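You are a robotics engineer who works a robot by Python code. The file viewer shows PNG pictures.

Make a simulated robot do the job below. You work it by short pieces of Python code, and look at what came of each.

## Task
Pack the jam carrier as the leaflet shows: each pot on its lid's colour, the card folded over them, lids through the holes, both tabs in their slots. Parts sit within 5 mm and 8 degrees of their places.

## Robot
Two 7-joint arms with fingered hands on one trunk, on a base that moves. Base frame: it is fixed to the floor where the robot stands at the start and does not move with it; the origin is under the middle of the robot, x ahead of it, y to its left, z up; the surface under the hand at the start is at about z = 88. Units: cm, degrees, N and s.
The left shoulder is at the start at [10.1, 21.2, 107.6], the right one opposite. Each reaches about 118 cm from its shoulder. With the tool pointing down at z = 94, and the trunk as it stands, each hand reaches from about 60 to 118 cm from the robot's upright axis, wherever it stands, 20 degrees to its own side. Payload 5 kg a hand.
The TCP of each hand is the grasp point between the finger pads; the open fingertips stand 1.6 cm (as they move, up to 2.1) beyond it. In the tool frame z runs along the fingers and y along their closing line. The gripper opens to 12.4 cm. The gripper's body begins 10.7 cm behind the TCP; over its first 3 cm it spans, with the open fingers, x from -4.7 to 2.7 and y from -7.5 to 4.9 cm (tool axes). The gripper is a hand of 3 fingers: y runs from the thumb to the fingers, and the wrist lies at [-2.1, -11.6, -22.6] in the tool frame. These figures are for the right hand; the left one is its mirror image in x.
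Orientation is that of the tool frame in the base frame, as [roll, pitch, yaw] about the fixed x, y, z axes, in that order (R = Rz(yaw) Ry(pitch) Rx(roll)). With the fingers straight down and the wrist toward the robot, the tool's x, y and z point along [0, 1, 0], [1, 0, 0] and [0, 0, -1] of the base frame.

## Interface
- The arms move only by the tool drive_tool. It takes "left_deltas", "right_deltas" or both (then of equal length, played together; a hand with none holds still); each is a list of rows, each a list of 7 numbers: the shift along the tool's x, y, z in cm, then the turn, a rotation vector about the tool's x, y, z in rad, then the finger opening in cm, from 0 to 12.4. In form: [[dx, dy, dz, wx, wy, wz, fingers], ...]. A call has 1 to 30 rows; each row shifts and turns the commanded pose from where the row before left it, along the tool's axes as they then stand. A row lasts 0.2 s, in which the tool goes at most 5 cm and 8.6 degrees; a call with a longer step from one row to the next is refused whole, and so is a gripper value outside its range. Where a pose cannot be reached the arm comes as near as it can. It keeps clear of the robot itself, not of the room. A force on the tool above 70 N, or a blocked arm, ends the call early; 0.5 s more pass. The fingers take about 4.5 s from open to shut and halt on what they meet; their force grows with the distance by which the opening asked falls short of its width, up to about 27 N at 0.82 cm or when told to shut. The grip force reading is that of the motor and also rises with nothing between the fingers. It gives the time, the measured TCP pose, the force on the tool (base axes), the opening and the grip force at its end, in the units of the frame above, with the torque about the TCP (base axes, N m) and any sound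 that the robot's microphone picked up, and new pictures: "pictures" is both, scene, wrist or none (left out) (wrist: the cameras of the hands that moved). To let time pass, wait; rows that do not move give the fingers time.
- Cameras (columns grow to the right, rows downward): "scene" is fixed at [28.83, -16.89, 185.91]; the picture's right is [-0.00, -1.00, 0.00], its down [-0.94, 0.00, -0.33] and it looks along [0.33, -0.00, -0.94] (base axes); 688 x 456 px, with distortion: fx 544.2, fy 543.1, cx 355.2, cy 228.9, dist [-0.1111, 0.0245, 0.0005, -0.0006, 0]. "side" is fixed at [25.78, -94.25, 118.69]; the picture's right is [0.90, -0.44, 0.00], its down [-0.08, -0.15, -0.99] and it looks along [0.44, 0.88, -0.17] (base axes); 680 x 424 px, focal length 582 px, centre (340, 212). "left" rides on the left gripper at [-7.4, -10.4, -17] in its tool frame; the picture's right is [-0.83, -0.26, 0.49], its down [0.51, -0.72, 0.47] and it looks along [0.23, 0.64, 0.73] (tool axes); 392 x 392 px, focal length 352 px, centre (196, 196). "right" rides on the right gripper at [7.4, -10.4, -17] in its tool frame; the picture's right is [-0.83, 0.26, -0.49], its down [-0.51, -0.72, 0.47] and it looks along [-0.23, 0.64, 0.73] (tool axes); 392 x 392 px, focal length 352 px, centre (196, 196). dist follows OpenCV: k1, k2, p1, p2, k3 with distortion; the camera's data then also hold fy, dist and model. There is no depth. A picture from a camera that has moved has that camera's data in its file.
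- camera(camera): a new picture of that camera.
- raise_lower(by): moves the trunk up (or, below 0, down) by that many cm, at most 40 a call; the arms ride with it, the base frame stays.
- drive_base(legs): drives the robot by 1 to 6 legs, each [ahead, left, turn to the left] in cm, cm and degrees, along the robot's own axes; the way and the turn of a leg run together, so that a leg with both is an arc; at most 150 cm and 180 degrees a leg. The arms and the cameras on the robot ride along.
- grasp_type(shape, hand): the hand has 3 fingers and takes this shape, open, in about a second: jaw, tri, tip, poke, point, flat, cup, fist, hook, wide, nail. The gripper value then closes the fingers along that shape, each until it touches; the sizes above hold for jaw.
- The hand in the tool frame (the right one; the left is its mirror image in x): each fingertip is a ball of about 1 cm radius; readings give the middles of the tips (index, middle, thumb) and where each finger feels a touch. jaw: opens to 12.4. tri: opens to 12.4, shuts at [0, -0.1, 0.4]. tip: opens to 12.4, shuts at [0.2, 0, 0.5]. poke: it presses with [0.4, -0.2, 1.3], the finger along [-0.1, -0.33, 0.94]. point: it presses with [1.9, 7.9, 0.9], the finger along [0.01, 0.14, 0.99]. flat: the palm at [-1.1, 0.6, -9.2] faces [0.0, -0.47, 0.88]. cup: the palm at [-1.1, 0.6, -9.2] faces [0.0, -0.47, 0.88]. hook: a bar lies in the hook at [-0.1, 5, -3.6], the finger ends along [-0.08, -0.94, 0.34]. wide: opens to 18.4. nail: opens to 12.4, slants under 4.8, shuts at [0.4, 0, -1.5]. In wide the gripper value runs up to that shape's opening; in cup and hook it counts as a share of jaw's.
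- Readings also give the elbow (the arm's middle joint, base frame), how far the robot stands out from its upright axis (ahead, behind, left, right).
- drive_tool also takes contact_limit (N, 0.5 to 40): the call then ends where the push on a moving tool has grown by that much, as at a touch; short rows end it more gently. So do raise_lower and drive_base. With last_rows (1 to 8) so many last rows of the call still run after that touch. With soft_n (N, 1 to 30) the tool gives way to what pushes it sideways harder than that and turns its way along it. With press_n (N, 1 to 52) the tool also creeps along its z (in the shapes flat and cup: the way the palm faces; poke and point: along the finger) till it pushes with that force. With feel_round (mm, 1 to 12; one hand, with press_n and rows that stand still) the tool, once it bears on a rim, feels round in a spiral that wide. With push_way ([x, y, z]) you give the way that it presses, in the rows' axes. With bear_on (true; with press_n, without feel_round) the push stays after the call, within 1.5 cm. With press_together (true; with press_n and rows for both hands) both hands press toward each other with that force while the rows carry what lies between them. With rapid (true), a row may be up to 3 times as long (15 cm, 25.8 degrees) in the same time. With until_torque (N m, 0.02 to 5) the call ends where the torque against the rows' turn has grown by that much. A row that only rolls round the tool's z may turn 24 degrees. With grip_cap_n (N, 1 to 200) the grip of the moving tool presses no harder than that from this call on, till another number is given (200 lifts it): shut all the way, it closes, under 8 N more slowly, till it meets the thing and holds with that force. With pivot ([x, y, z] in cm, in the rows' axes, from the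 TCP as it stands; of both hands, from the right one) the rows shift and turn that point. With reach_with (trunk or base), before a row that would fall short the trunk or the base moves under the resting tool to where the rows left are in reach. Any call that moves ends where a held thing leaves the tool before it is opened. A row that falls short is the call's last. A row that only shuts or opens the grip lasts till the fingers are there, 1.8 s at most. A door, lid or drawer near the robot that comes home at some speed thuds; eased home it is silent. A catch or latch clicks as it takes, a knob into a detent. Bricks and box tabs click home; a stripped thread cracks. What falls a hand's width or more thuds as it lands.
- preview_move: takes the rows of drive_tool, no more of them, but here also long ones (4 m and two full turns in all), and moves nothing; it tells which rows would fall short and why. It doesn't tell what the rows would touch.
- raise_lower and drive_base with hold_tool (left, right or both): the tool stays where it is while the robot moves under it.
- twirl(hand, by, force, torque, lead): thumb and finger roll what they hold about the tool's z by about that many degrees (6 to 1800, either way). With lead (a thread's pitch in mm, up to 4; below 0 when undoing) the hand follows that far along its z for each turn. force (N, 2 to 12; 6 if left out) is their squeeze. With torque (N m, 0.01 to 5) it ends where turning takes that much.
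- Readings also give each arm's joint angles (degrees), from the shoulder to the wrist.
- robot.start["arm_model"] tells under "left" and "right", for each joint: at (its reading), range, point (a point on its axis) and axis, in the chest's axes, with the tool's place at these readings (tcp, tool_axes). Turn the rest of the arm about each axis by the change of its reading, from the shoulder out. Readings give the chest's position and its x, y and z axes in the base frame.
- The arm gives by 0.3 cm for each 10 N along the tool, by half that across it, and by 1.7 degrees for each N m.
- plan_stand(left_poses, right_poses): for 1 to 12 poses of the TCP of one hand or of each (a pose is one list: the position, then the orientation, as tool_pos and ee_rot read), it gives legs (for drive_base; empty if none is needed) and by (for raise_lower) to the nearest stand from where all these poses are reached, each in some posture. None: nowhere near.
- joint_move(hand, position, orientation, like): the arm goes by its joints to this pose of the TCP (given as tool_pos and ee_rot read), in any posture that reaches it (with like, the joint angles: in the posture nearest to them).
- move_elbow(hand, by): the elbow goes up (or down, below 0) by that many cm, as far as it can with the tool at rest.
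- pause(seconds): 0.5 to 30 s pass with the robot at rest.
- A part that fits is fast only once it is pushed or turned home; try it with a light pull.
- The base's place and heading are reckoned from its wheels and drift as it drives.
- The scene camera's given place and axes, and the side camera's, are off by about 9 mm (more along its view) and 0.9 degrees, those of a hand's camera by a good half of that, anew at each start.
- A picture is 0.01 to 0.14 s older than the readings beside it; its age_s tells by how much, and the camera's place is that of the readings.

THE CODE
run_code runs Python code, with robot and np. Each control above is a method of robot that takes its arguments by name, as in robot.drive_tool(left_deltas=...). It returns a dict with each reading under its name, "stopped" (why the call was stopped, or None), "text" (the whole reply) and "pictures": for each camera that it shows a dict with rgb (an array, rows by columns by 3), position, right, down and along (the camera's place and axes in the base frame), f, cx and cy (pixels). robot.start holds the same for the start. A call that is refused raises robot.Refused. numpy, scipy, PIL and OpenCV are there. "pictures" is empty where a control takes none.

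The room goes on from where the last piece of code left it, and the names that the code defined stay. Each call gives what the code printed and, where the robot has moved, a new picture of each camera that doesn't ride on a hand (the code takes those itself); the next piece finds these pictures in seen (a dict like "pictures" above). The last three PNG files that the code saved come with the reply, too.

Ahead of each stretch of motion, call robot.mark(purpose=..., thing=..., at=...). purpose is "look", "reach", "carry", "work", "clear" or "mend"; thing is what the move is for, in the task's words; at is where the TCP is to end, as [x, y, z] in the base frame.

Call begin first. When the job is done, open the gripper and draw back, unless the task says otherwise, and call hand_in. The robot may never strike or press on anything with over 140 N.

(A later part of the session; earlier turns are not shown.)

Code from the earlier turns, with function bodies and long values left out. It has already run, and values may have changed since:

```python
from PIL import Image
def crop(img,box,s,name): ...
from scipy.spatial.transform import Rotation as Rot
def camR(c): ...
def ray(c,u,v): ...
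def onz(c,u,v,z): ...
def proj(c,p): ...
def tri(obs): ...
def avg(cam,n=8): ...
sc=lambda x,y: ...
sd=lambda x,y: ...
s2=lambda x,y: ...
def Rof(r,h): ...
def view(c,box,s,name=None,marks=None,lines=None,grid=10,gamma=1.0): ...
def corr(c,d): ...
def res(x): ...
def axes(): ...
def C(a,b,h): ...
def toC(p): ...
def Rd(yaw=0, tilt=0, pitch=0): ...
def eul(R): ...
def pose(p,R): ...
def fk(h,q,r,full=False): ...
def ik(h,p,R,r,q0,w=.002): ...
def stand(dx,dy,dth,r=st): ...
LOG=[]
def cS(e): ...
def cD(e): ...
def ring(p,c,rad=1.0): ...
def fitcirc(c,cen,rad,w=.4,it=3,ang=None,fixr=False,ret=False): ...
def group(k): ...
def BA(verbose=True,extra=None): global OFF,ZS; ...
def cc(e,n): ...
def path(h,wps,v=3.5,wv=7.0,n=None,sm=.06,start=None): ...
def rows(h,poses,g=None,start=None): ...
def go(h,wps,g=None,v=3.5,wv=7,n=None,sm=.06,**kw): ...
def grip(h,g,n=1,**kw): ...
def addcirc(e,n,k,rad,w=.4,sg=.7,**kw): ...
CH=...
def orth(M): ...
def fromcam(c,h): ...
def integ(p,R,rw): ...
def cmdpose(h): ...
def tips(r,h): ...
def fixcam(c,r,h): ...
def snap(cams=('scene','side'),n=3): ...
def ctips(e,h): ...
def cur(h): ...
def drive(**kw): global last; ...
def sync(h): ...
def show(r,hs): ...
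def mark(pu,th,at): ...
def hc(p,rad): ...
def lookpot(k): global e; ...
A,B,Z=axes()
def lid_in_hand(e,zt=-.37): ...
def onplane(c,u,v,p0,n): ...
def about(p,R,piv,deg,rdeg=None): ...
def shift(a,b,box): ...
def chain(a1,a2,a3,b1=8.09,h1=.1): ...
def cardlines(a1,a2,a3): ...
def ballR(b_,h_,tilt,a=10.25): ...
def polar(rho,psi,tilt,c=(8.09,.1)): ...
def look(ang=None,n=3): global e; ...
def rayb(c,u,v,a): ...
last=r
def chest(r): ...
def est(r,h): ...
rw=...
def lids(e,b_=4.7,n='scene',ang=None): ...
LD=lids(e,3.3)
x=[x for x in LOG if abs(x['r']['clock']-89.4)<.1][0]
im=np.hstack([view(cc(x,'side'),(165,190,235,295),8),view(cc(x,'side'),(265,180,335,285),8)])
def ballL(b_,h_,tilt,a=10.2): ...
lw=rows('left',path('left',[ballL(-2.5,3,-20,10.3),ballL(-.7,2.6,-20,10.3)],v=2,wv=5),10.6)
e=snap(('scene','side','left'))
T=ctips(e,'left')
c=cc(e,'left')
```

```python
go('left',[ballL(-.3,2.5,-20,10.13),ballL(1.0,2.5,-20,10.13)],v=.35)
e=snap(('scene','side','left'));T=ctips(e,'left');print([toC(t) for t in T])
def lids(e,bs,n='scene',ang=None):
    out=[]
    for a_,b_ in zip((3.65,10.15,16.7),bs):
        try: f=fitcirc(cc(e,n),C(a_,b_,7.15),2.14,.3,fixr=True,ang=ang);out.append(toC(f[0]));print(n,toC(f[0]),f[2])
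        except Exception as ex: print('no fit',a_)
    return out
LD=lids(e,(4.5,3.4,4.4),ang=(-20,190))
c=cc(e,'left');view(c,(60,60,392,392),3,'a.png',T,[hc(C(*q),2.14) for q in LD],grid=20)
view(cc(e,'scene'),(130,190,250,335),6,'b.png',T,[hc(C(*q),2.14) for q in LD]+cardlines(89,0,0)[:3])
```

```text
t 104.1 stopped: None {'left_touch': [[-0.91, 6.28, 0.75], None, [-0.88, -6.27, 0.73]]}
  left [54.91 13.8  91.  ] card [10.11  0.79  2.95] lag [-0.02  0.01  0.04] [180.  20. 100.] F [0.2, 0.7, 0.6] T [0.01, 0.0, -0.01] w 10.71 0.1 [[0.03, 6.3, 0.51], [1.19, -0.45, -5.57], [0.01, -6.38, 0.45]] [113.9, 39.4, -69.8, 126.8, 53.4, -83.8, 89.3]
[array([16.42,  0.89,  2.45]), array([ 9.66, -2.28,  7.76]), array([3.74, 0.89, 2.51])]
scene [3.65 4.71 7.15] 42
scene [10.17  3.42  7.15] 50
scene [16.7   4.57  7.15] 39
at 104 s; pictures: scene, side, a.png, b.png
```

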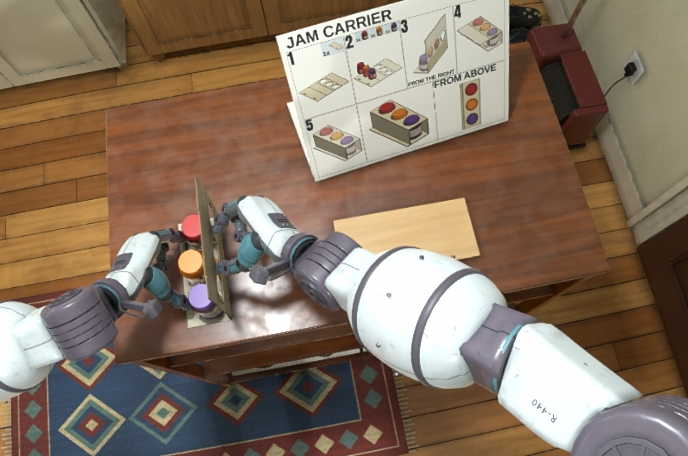

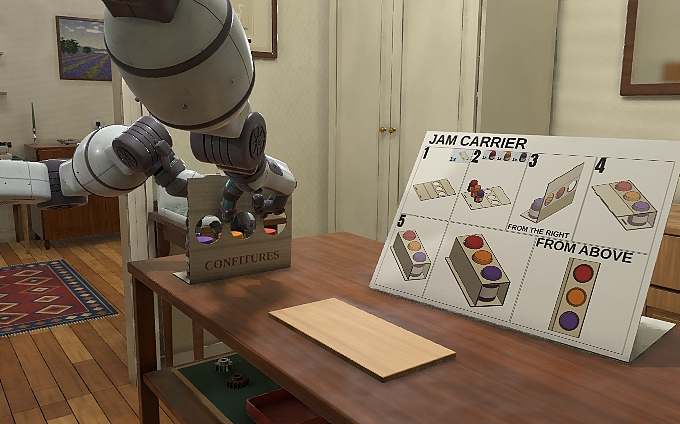

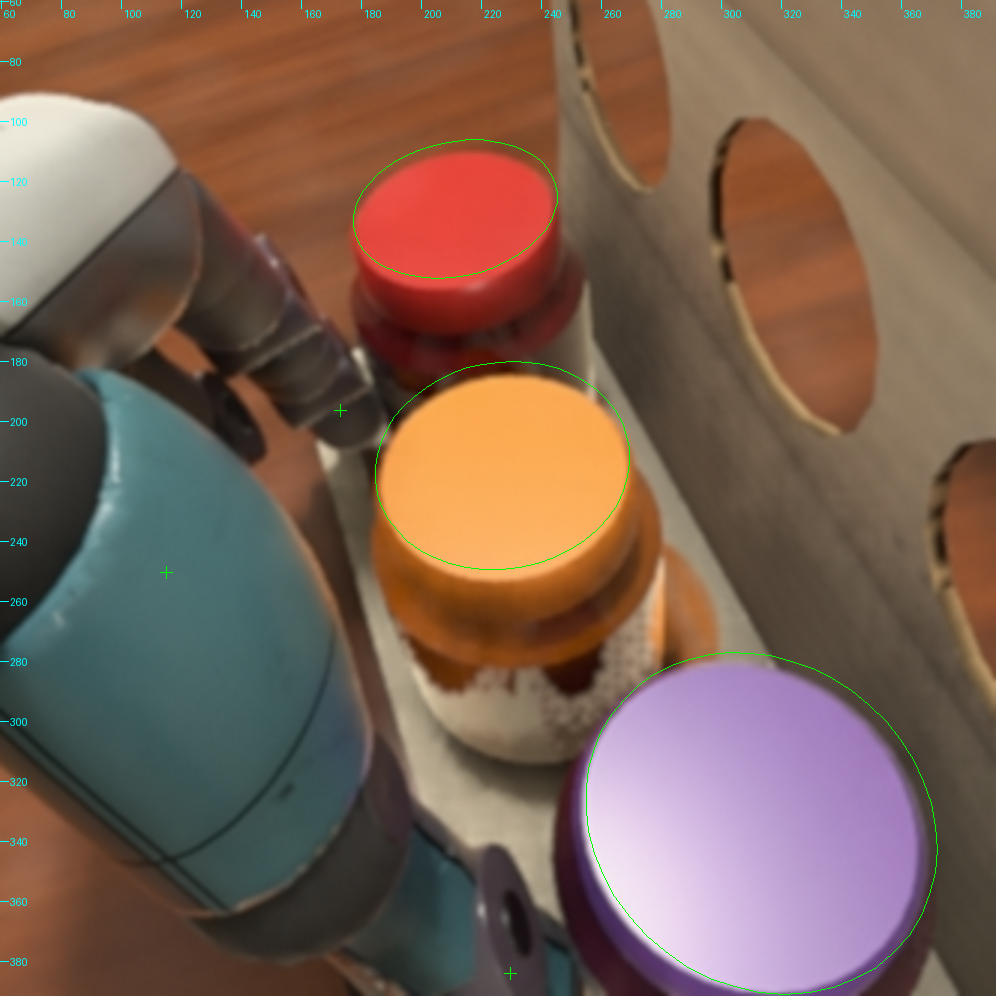

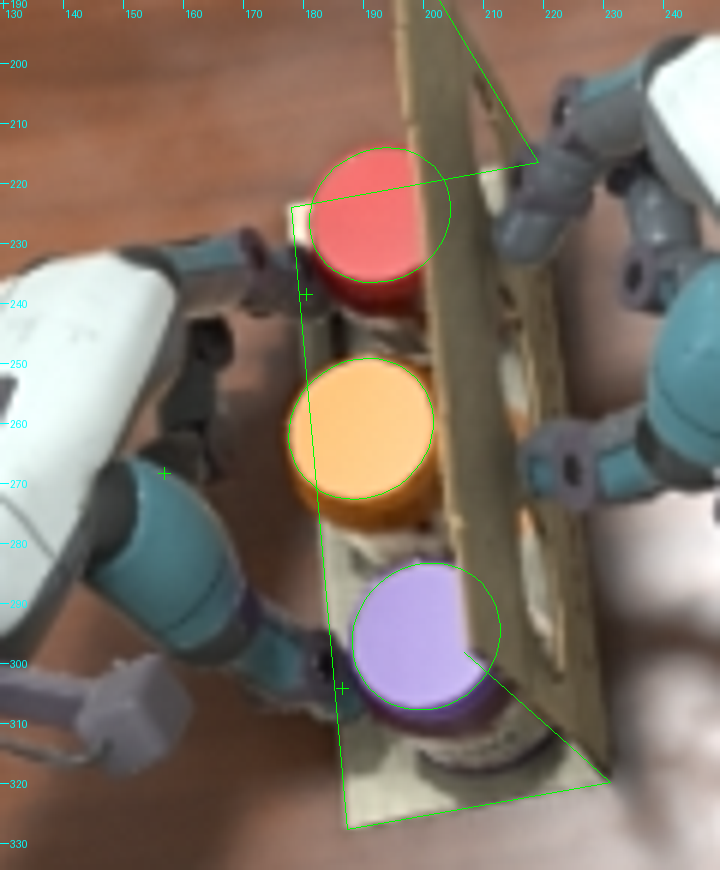

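```python
mark('mend','orange pot',ballL(1.0,2.5,-20,16.55)[0])
P1=[ballL(1.06,2.5,-20,10.13)]
P2=path('left',[ballL(-1.2,2.6,-20,11.2),ballL(-1.2,2.6,-20,16.55),ballL(-.6,2.5,-20,16.55)],v=1.3,sm=.05,start=P1[0])
P3=[ballL(b_,2.5,-20,16.55) for b_ in(-.3,0,.3,.6,.85,1.0)]
drive(left_deltas=rows('left',P1+P2+P3))
e=snap(('scene','side','left','right'));T=ctips(e,'left');print([toC(t) for t in T])
LD=lids(e,(4.7,4.7,4.6),ang=(-20,190))
view(cc(e,'scene'),(130,165,250,335),6,'b.png',T,[hc(C(*q),2.14) for q in LD]+cardlines(89,0,0)[:3])
c=cc(e,'left');view(c,(60,0,392,392),2.6,'a.png',T,[hc(C(*q),2.14) for q in LD]+cardlines(89,0,0),grid=20)
for a_ in(6.75,13.3):
  for t_ in(55,62):
    rw=rows('right',path('right',[ballR(10.2,10.9,t_,a_),ballR(5.2,8.3,t_,a_)],v=1.5))
    print(a_,t_,robot.preview_move(right_deltas=rw)['text'],ik('right',*ballR(5.2,8.3,t_,a_),chest(last),np.array(last['right_joint angles'])))
```

```text
t 108.0 stopped: None {'left_touch': [None, None, [-0.89, -6.53, 0.61]]}
  left [61.22 14.85 90.8 ] card [16.5   0.85  2.75] lag [-0.04 -0.06 -0.15] [180.  20. 100.] F [0.8, 0.8, 0.4] T [0.01, -0.01, -0.03] w 10.33 0.1 [[0.03, 6.3, 0.51], [1.19, -0.45, -5.57], [0.1, -6.39, 0.23]] [113.7, 37.4, -69.4, 117.6, 53.7, -80.0, 82.9]
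[array([22.83,  0.98,  2.27]), array([16.08, -2.2 ,  7.58]), array([10.14,  0.81,  2.51])]
scene [3.69 4.58 7.15] 33
scene [10.11  4.71  7.15] 42
scene [16.71  4.6   7.15] 40
6.75 55 every row is in reach
right fingertips at the last pose, as now bent (base frame): [[55.6, 9.5, 96.3], [53.0, 3.1, 98.8], [49.0, 8.2, 96.4]] (array([  7.17, 136.07,  15.63, 134.12, 136.95,  15.74,  42.97]), np.float64(0.0010952458080316697))
6.75 62 every row is in reach
right fingertips at the last pose, as now bent (base frame): [[55.6, 9.5, 96.3], [53.0, 2.8, 98.0], [49.0, 8.1, 96.4]] (array([  2.59, 129.86,  18.47, 133.77, 129.99,  17.1 ,  47.77]), np.float64(0.0007938071195146269))
13.3 55 every row is in reach
right fingertips at the last pose, as now bent (base frame): [[62.0, 10.6, 96.3], [59.4, 4.2, 98.8], [55.5, 9.3, 96.4]] (array([  0.02, 135.88,  22.49, 124.81, 130.59,  10.71,  49.26]), np.float64(0.0009320444527435802))
13.3 62 every row is in reach
right fingertips at the last pose, as now bent (base frame): [[62.1, 10.6, 96.3], [59.5, 4.0, 98.0], [55.5, 9.3, 96.4]] (array([ -5.65, 129.63,  27.39, 124.49, 123.75,  11.65,  54.05]), np.float64(0.0005936247715745339))
at 108 s; pictures: scene, side, b.png, a.png
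```

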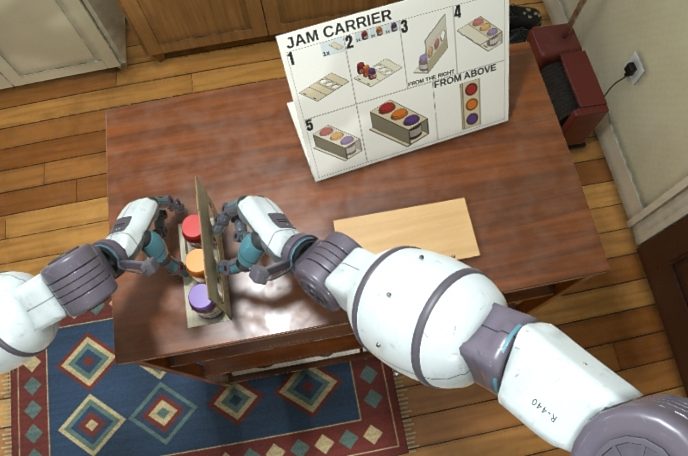

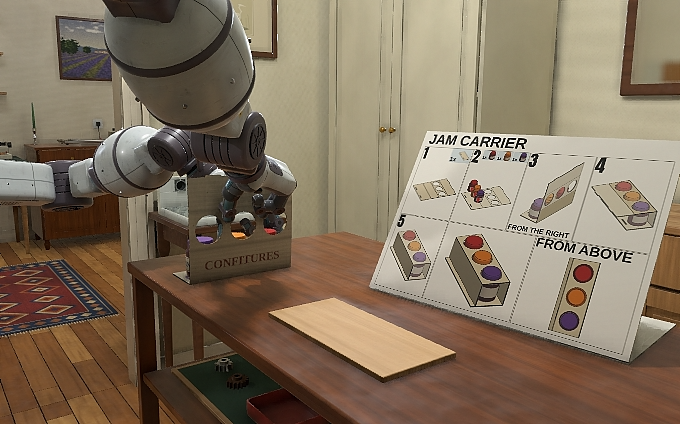

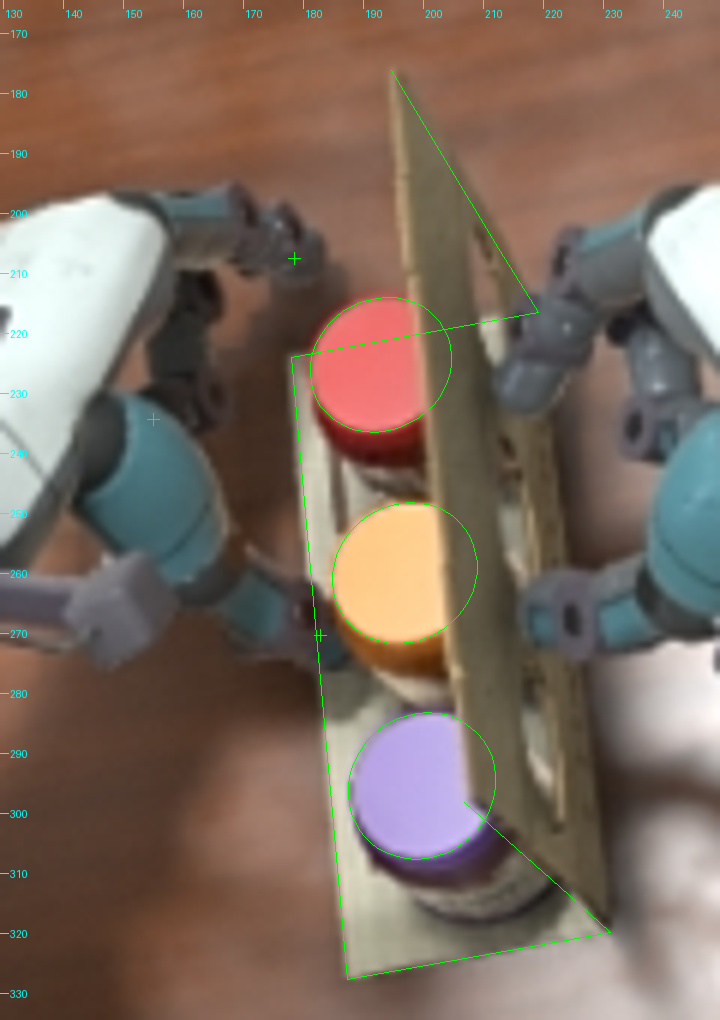

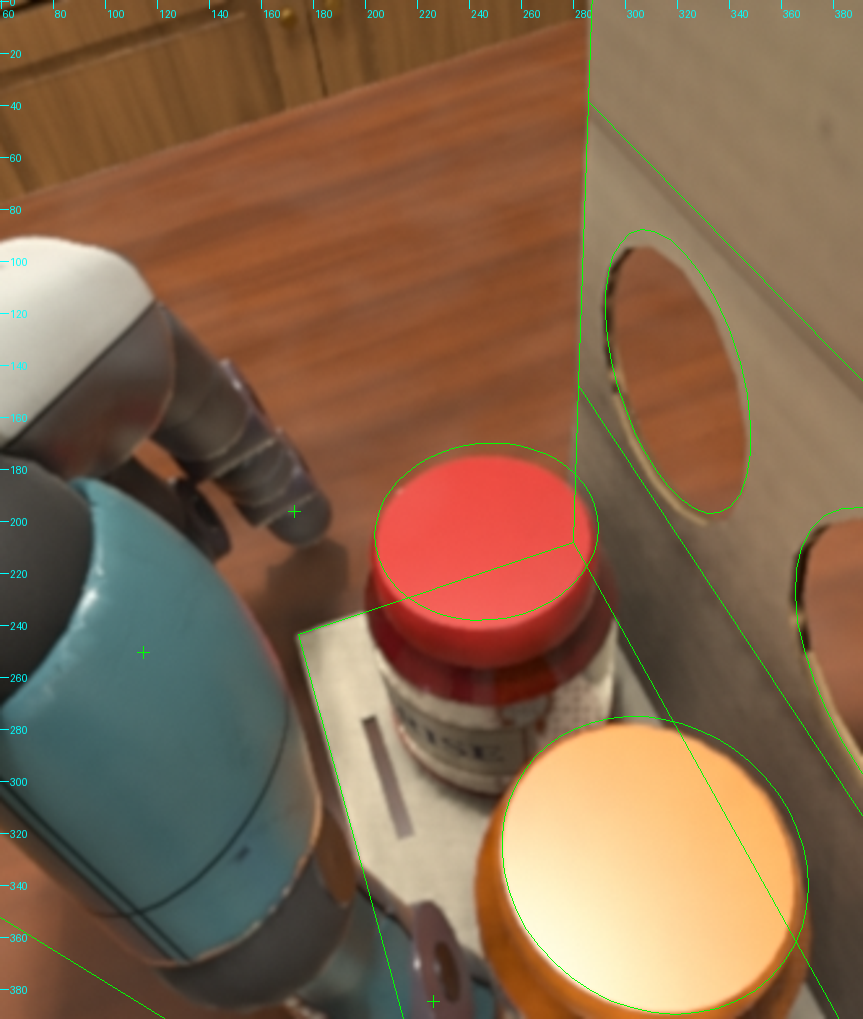

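```python
mark('reach','orange and red lids, to hold the pots',ballR(5.1,8.2,66,13.4)[0])
rw=rows('right',path('right',[ballR(10.5,11.2,50,11),ballR(10.6,10.1,64,13.4),ballR(8.25,9.4,66,13.4),ballR(5.1,8.7,66,13.4)],v=1.4,wv=5,sm=.04),4.0)
print(robot.preview_move(right_deltas=rw)['text'])
drive(right_deltas=rw)
e=snap(('scene','side','left','right'));T=ctips(e,'right');print([toC(t) for t in T])
view(cc(e,'left'),(60,0,392,392),2.6,'a.png',T,None,grid=20)
view(cc(e,'right'),(0,0,392,392),2.6,'b.png',T,cardlines(89,0,0),grid=20)
```

```text
every row is in reach
right fingertips at the last pose, as now bent (base frame): [[62.1, 10.8, 96.7], [59.5, 4.0, 98.0], [55.5, 9.4, 96.8]]
  resync right [-0.07  0.04  0.02]
t 110.7 stopped: None {'right_touch': [None, None, [0.93, -5.25, -3.29]]}
  right [58.92  9.7  96.86] card [13.34  5.52  8.81] lag [ 0.01 -0.04 -0.04] [180.  -65.9 100.3] F [0.7, 0.3, -0.9] T [0.05, 0.03, 0.0] w 3.76 0.1 [[0.07, 3.01, 0.51], [-1.31, -0.33, -5.64], [0.0, -3.15, 0.42]] [-13.0, 123.3, 36.4, 124.2, 129.9, 8.5, 45.0]
[array([16.37,  5.02,  8.64]), array([13.05, 11.22,  9.89]), array([10.21,  5.16,  8.61])]
at 111 s; pictures: scene, side, a.png, b.png
```

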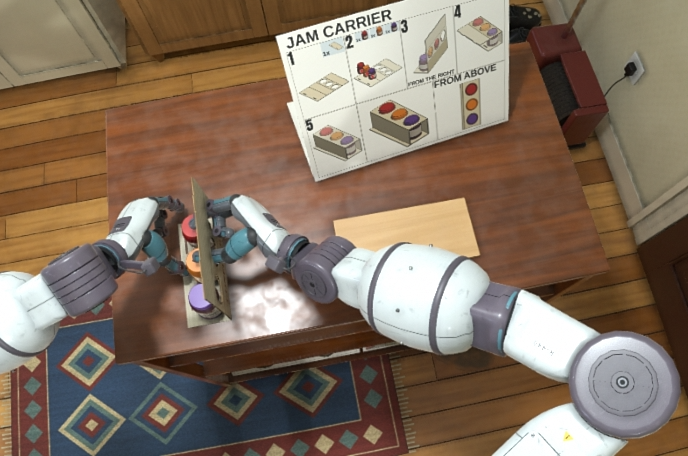

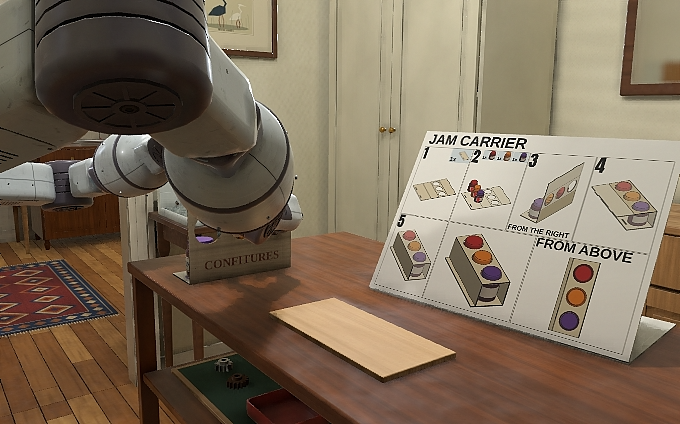

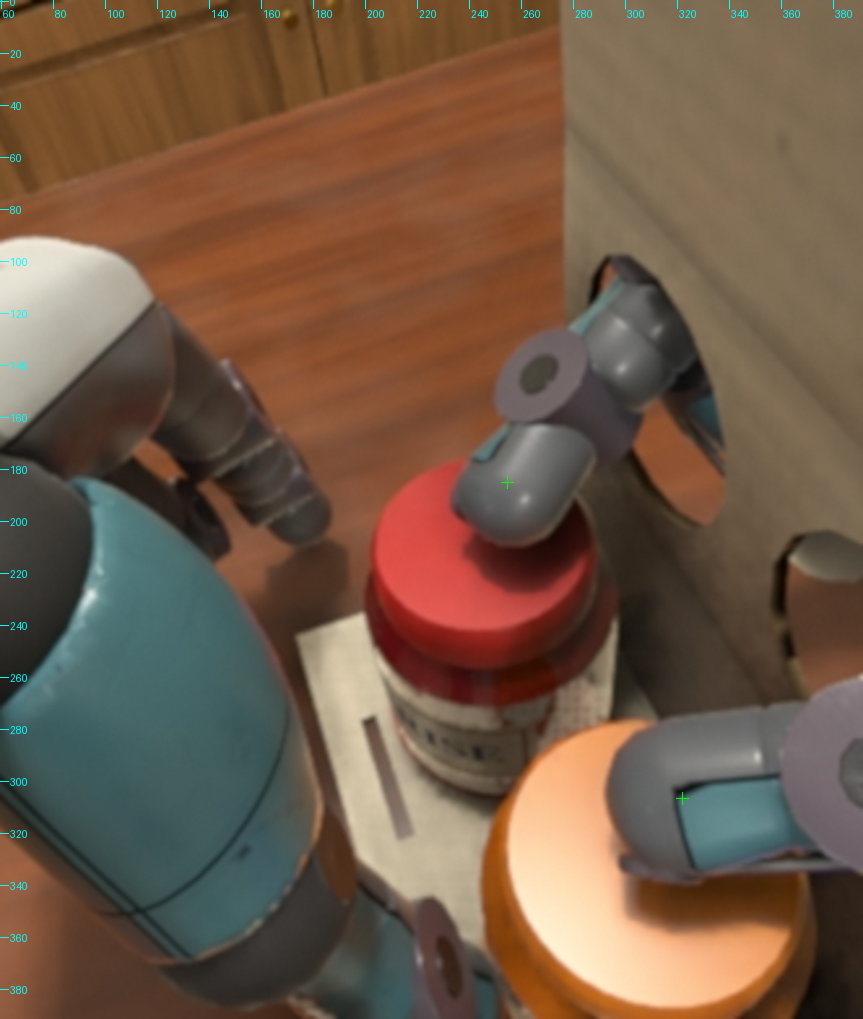

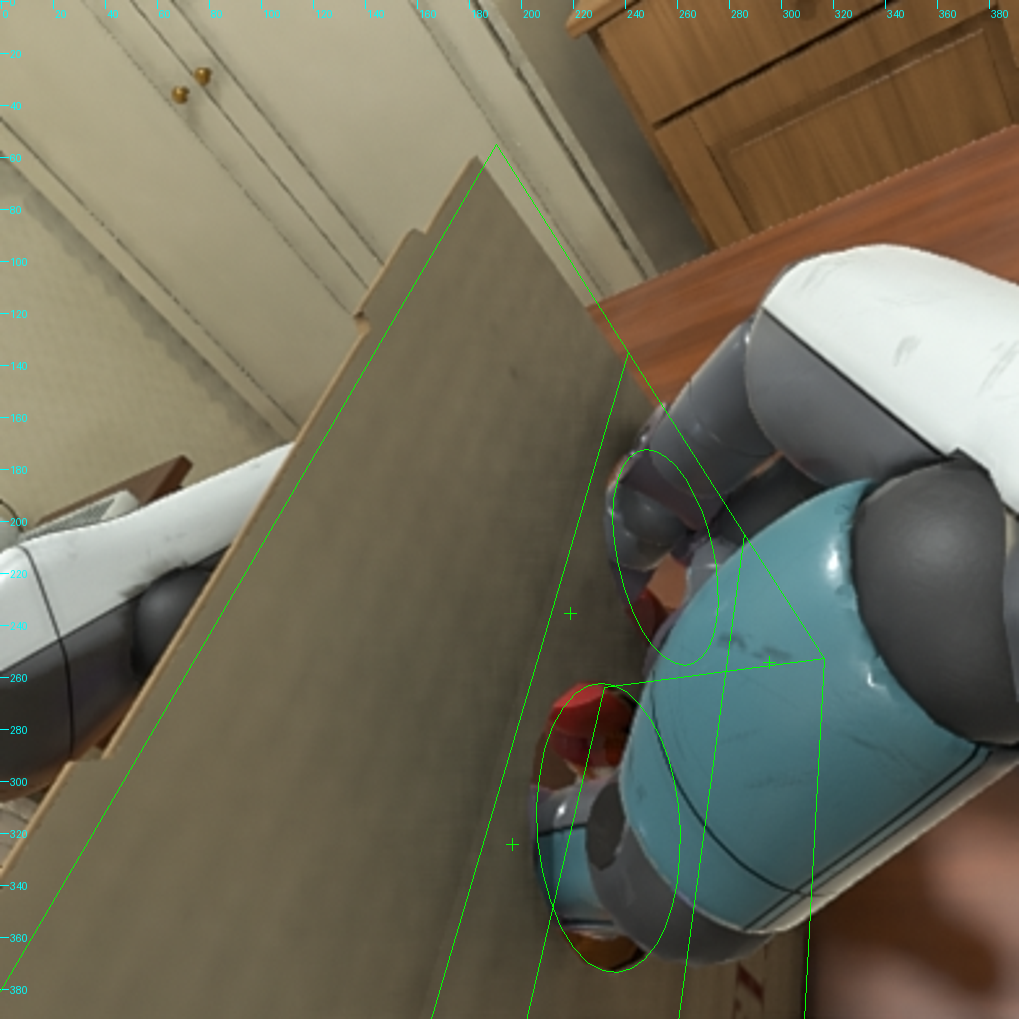

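```python
go('right',[ballR(5.15,8.45,66,13.5)],g=3.3,n=2)
go('right',[ballR(5.15,7.7,66,13.5)],v=.2,contact_limit=7)
r=robot.pause(seconds=.6);last=r;show(r,['right'])
e=snap(('left','right'));T=ctips(e,'right');print([toC(t) for t in T])
view(cc(e,'left'),(60,0,392,392),2.3,'a.png',T,None,grid=20)
view(cc(e,'right'),(0,0,392,392),2.3,'b.png',T,cardlines(89,0,0),grid=20)
```

```text
t 111.6 stopped: None {}
  right [59.11  9.6  96.55] card [13.51  5.66  8.5 ] lag [ 0.02 -0.07 -0.09] [179.9 -66.  100.3] F [0.1, 0.2, -1.0] T [0.05, 0.03, -0.05] w 3.14 0.1 [[0.03, 2.59, 0.49], [-1.26, -0.4, -5.72], [-0.05, -2.54, 0.27]] [-13.6, 123.2, 36.7, 123.9, 129.6, 8.5, 45.0]
  resync right [ 0.02 -0.14 -0.31]
t 113.4 stopped: None {'right_touch': [[-0.64, 2.62, 1.47], [-0.89, 0.62, -2.77], [-0.5, -2.97, 1.56]]}
  right [59.07  9.74 96.16] card [13.5   5.51  8.11] lag [-0.02  0.14  0.31] [-179.7  -66.1   99.9] F [0.9, -0.7, 6.0] T [0.06, 0.14, 0.03] w 3.23 0.0 [[0.21, 2.65, 0.53], [-1.26, -0.4, -5.72], [0.19, -2.64, 0.43]] [-14.5, 123.0, 37.2, 123.8, 129.1, 8.5, 45.2]
t 114.0 stopped: None {'left_mean force': [-0.07, 0.43, 0.15], 'right_mean force': [0.33, -0.32, 6.81], 'right_touch': [[-0.65, 2.75, 1.44], [-0.92, 0.73, -2.83], [-0.65, -2.86, 1.6]]}
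  right [59.1   9.72 96.21] card [13.53  5.53  8.16] lag [0.02 0.13 0.36] [-179.7  -66.2   99.9] F [0.3, 0.3, 7.3] T [0.11, 0.15, -0.01] w 3.26 0.0 [[0.06, 2.55, 0.56], [-1.26, -0.4, -5.72], [0.22, -2.68, 0.43]] [-14.4, 123.0, 37.1, 123.8, 129.2, 8.6, 45.2]
[array([16.1,  5. ,  8. ]), array([13.17, 11.29,  9.34]), array([10.87,  5.07,  8.21])]
at 114 s; pictures: scene, side, a.png, b.png
```

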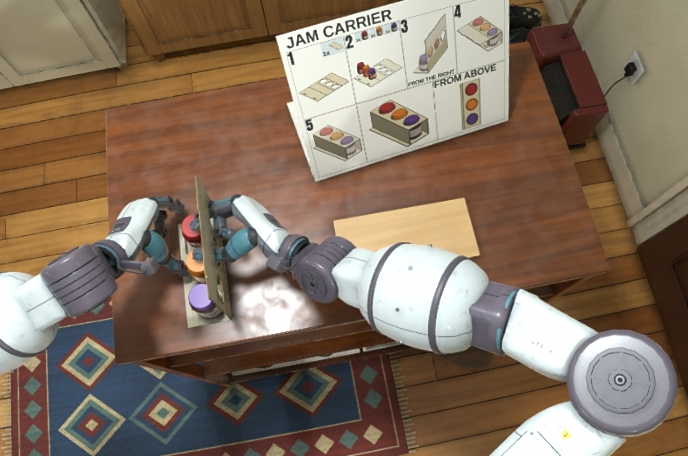

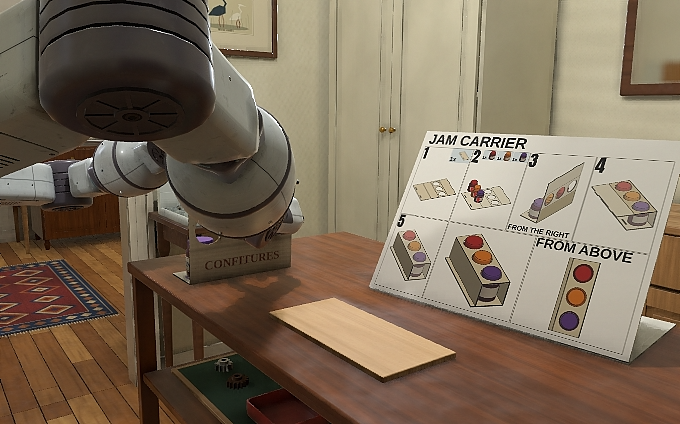

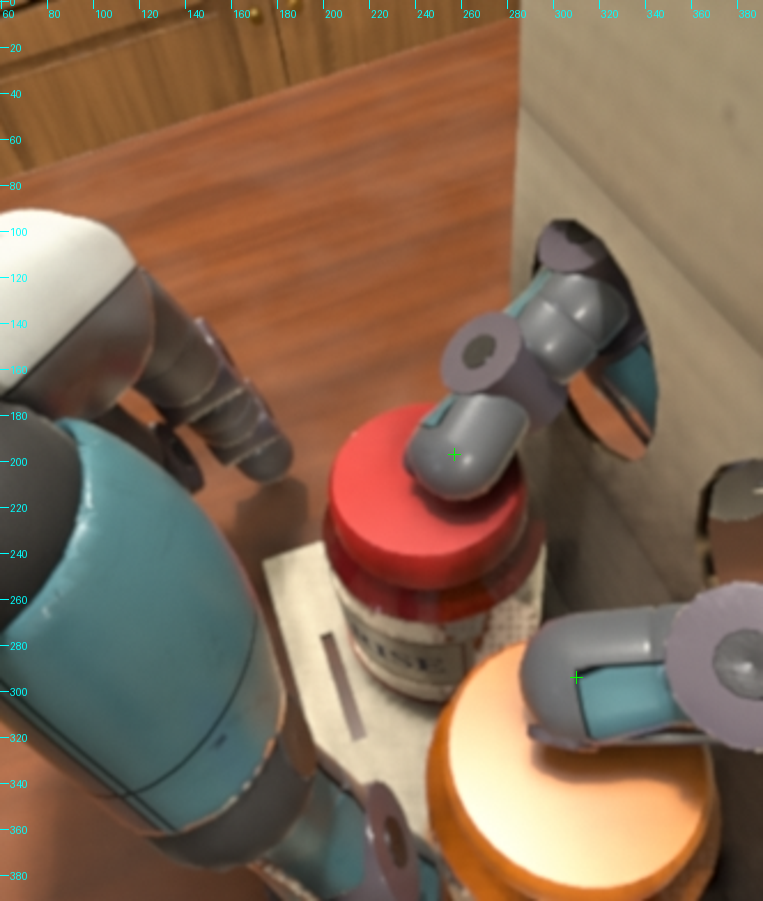

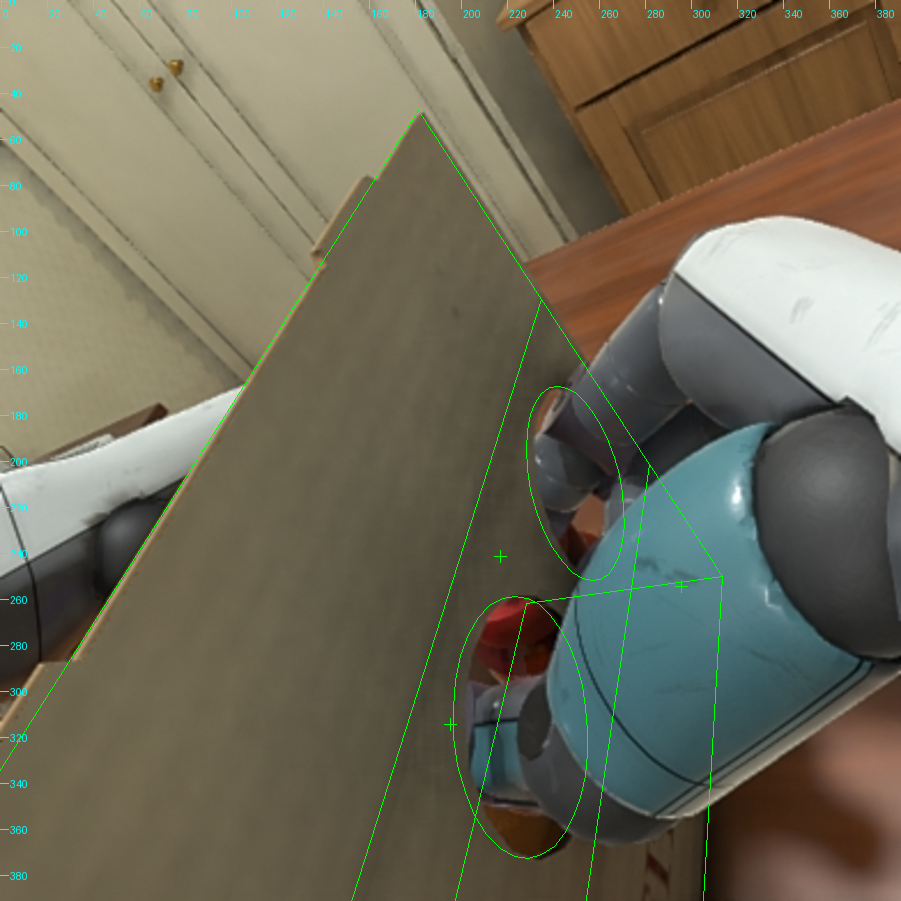

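```python
mark('reach','card, free edge',ballL(9.7,17.3,0)[0])
pl=path('left',[ballL(-1.2,5,-20,15.5),ballL(1.5,22,-5,11),ballL(10.0,22,0),ballL(9.8,17.3,0)],v=3,sm=.035)
p,R=cur('right');pr=[(p-Z*.3*min(1,(i+1)/3),R) for i in range(len(pl))]
lw=rows('left',pl,[10.6]*4+[5.2]);rw=rows('right',pr)
print([toC(q[0])[1:].round(1).tolist() for q in pl])
pv=robot.preview_move(left_deltas=lw,right_deltas=rw)['text'];print(pv)
assert 'every row' in pv
drive(left_deltas=lw,right_deltas=rw)
look((89,0,0))
```

```text
[[0.3, 3.4], [-0.5, 4.5], [-1.1, 6.4], [-0.8, 8.8], [-0.4, 11.2], [-0.0, 13.7], [0.4, 16.1], [0.8, 18.6], [1.2, 21.0], [2.6, 22.3], [5.1, 22.4], [7.6, 22.4], [9.6, 21.8], [9.8, 20.0], [9.8, 18.5], [9.8, 17.8]]
every row is in reach
left fingertips at the last pose, as now bent (base frame): [[62.8, 6.1, 105.3], [56.0, 6.1, 111.4], [50.3, 3.9, 105.4]]
right fingertips at the last pose, as now bent (base frame): [[61.6, 10.6, 95.5], [59.7, 4.0, 96.7], [56.4, 9.5, 95.5]]
t 118.4 stopped: None {'right_touch': [None, [-0.92, 0.87, -2.87], [-0.7, -2.97, 1.55]]}
  left [ 56.46   4.99 105.95] card [10.09  9.73 17.9 ] lag [-0.11  0.    0.15] [179.8  -0.1 100.2] F [0.6, -0.5, -0.7] T [0.01, 0.0, -0.01] w 5.2 0.0 [[-0.22, 3.64, -1.11], [1.26, -0.43, -5.64], [-0.26, -3.77, -1.22]] [141.1, 19.1, -78.4, 109.8, 70.6, -100.7, 86.8]
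  right [59.12  9.7  96.3 ] card [13.54  5.56  8.25] lag [0.03 0.1  0.75] [-179.   -66.5   99.1] F [1.0, 1.1, 17.4] T [0.09, 0.48, -0.08] w 3.34 0.1 [[0.06, 2.55, 0.56], [-1.26, -0.4, -5.72], [0.07, -2.71, 0.29]] [-14.4, 122.9, 37.3, 123.8, 129.3, 8.5, 45.6]
at 118 s; pictures: scene, side, a.png, b.png
```

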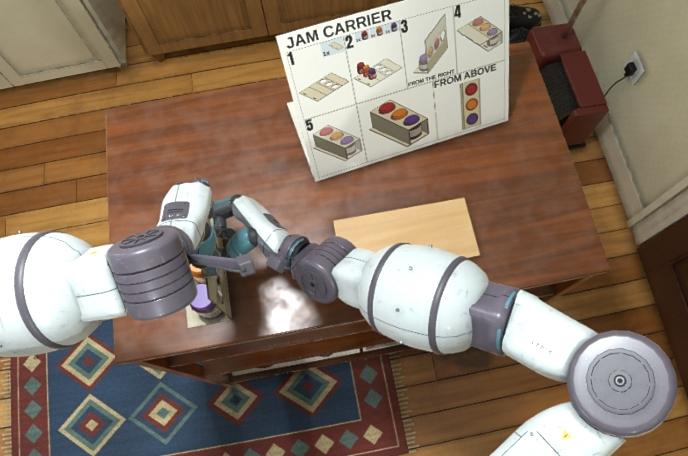

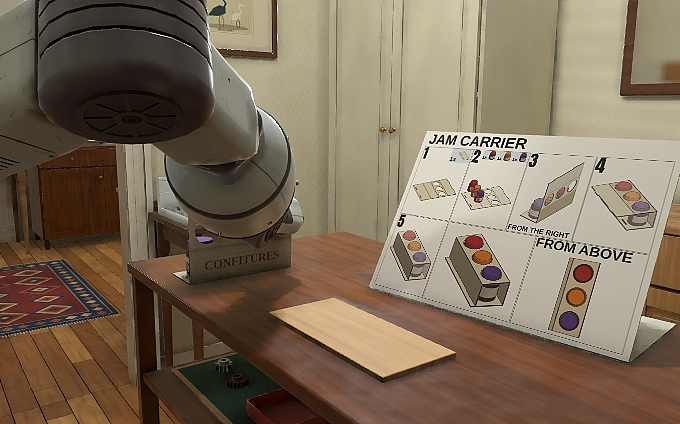

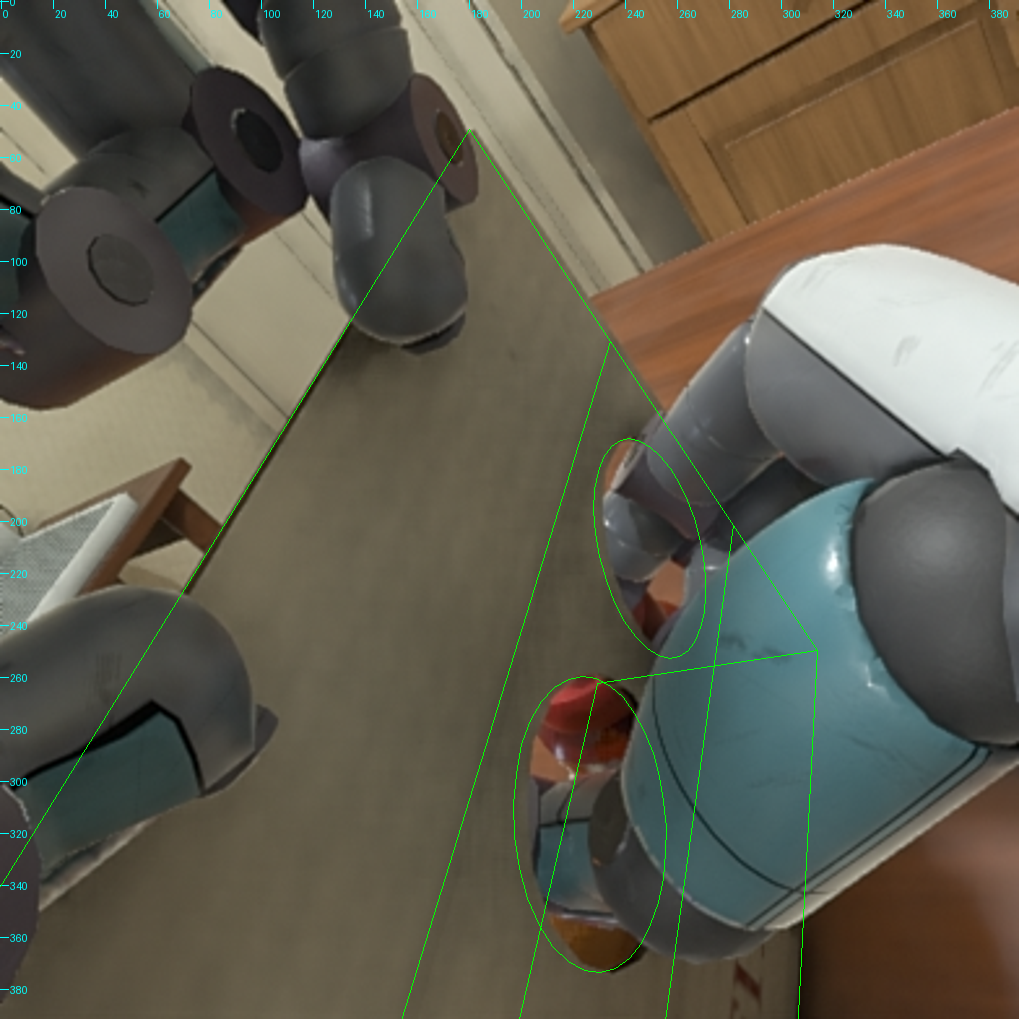

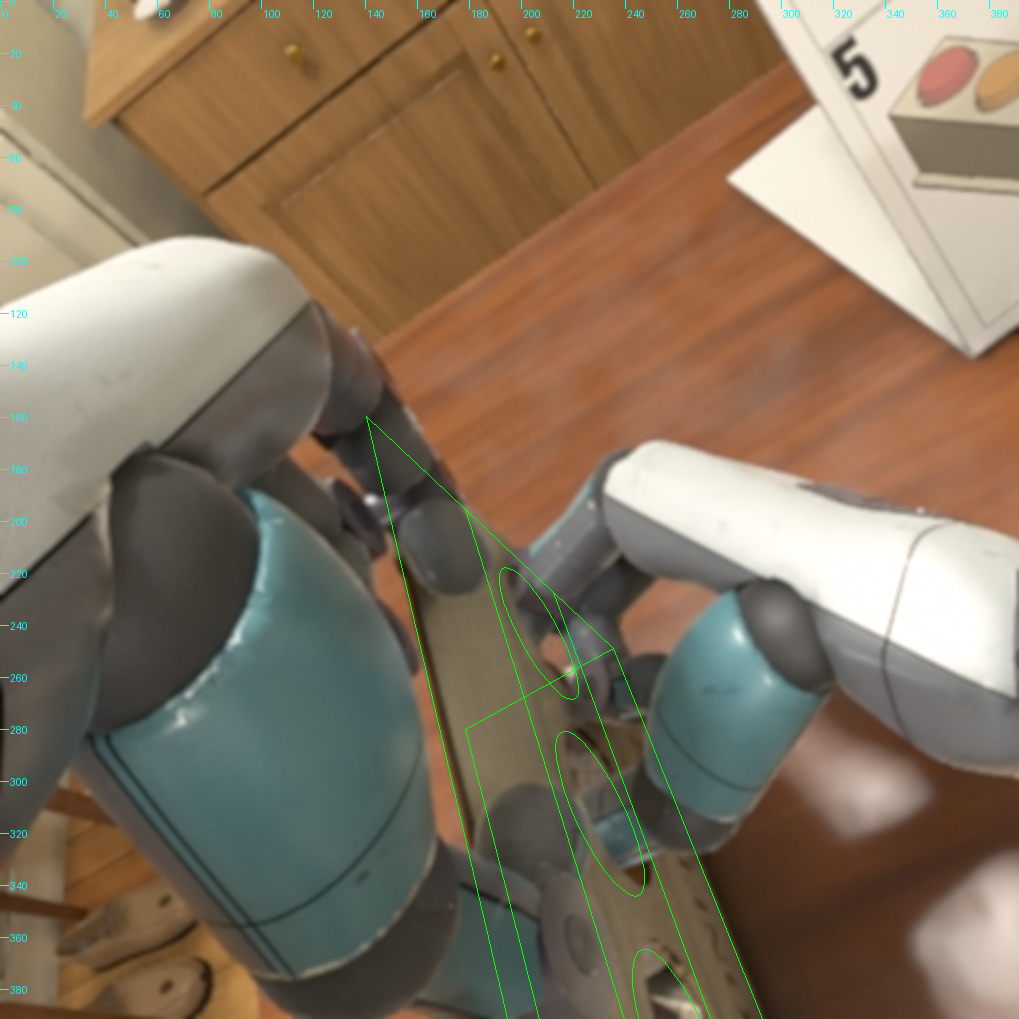

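```python
def ballL(b_,h_,tilt,a=10.3):
    R=Rd(0,tilt);return C(a,b_,h_)-R@[-.33,0,-1.5],R
def U(d): return np.array([np.cos(np.radians(d)),np.sin(np.radians(d))])
def onend(a1,top,end,s,tilt,r=1.1):
    q=np.array([8.09,.1])+6.01*U(a1)+6.75*U(top)+s*U(end)+r*U(end-90);return ballL(q[0],q[1],tilt)
mark('work','card: fold the top over the lids',onend(93,180,184,4.4,0)[0])
pl=[ballL(9.95,18.6,0),ballL(9.8,17.8,0),ballL(9.3,17.3,0)]+[onend(a1,t,t+d,4.4,0) for a1,t,d in[(92,94,1),(95,99,2),(96,105,3),(96,112,4),(96,119,4),(96,126,4),(96,132,4),(95,136,4),(95,138,4)]]
drive(left_deltas=rows('left',pl,4.6))
look((95,43,4))
view(cc(e,'scene'),(130,165,250,335),6,'c.png',None,cardlines(95,43,4))
```

```text
resync left [-0.03 -0.09 -0.04]
t 121.6 stopped: stopped in row 12 (left hand): the held thing left the tool; the commanded pose is now the measured one {'left_touch': [[0.29, 2.69, -0.55], None, [0.29, -3.62, -0.58]], 'right_touch': [None, None, [-1.14, -3.26, 1.5]], 'stopped in row 12 (left hand)': 'the held thing left the tool; the commanded pose is now the measured one'}
  left [ 54.87  15.16 100.75] card [10.31 -0.56 12.7 ] lag [0.03 0.09 0.04] [179.9  -0.1 100.2] F [-0.4, -0.6, 1.4] T [0.04, 0.02, 0.02] w 4.73 0.1 [[-0.27, 3.26, -1.39], [1.32, -0.41, -5.73], [-0.23, -3.53, -1.54]] [136.6, 32.3, -79.6, 119.7, 67.7, -97.3, 84.0]
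at 122 s; pictures: scene, side, a.png, b.png, c.png
```

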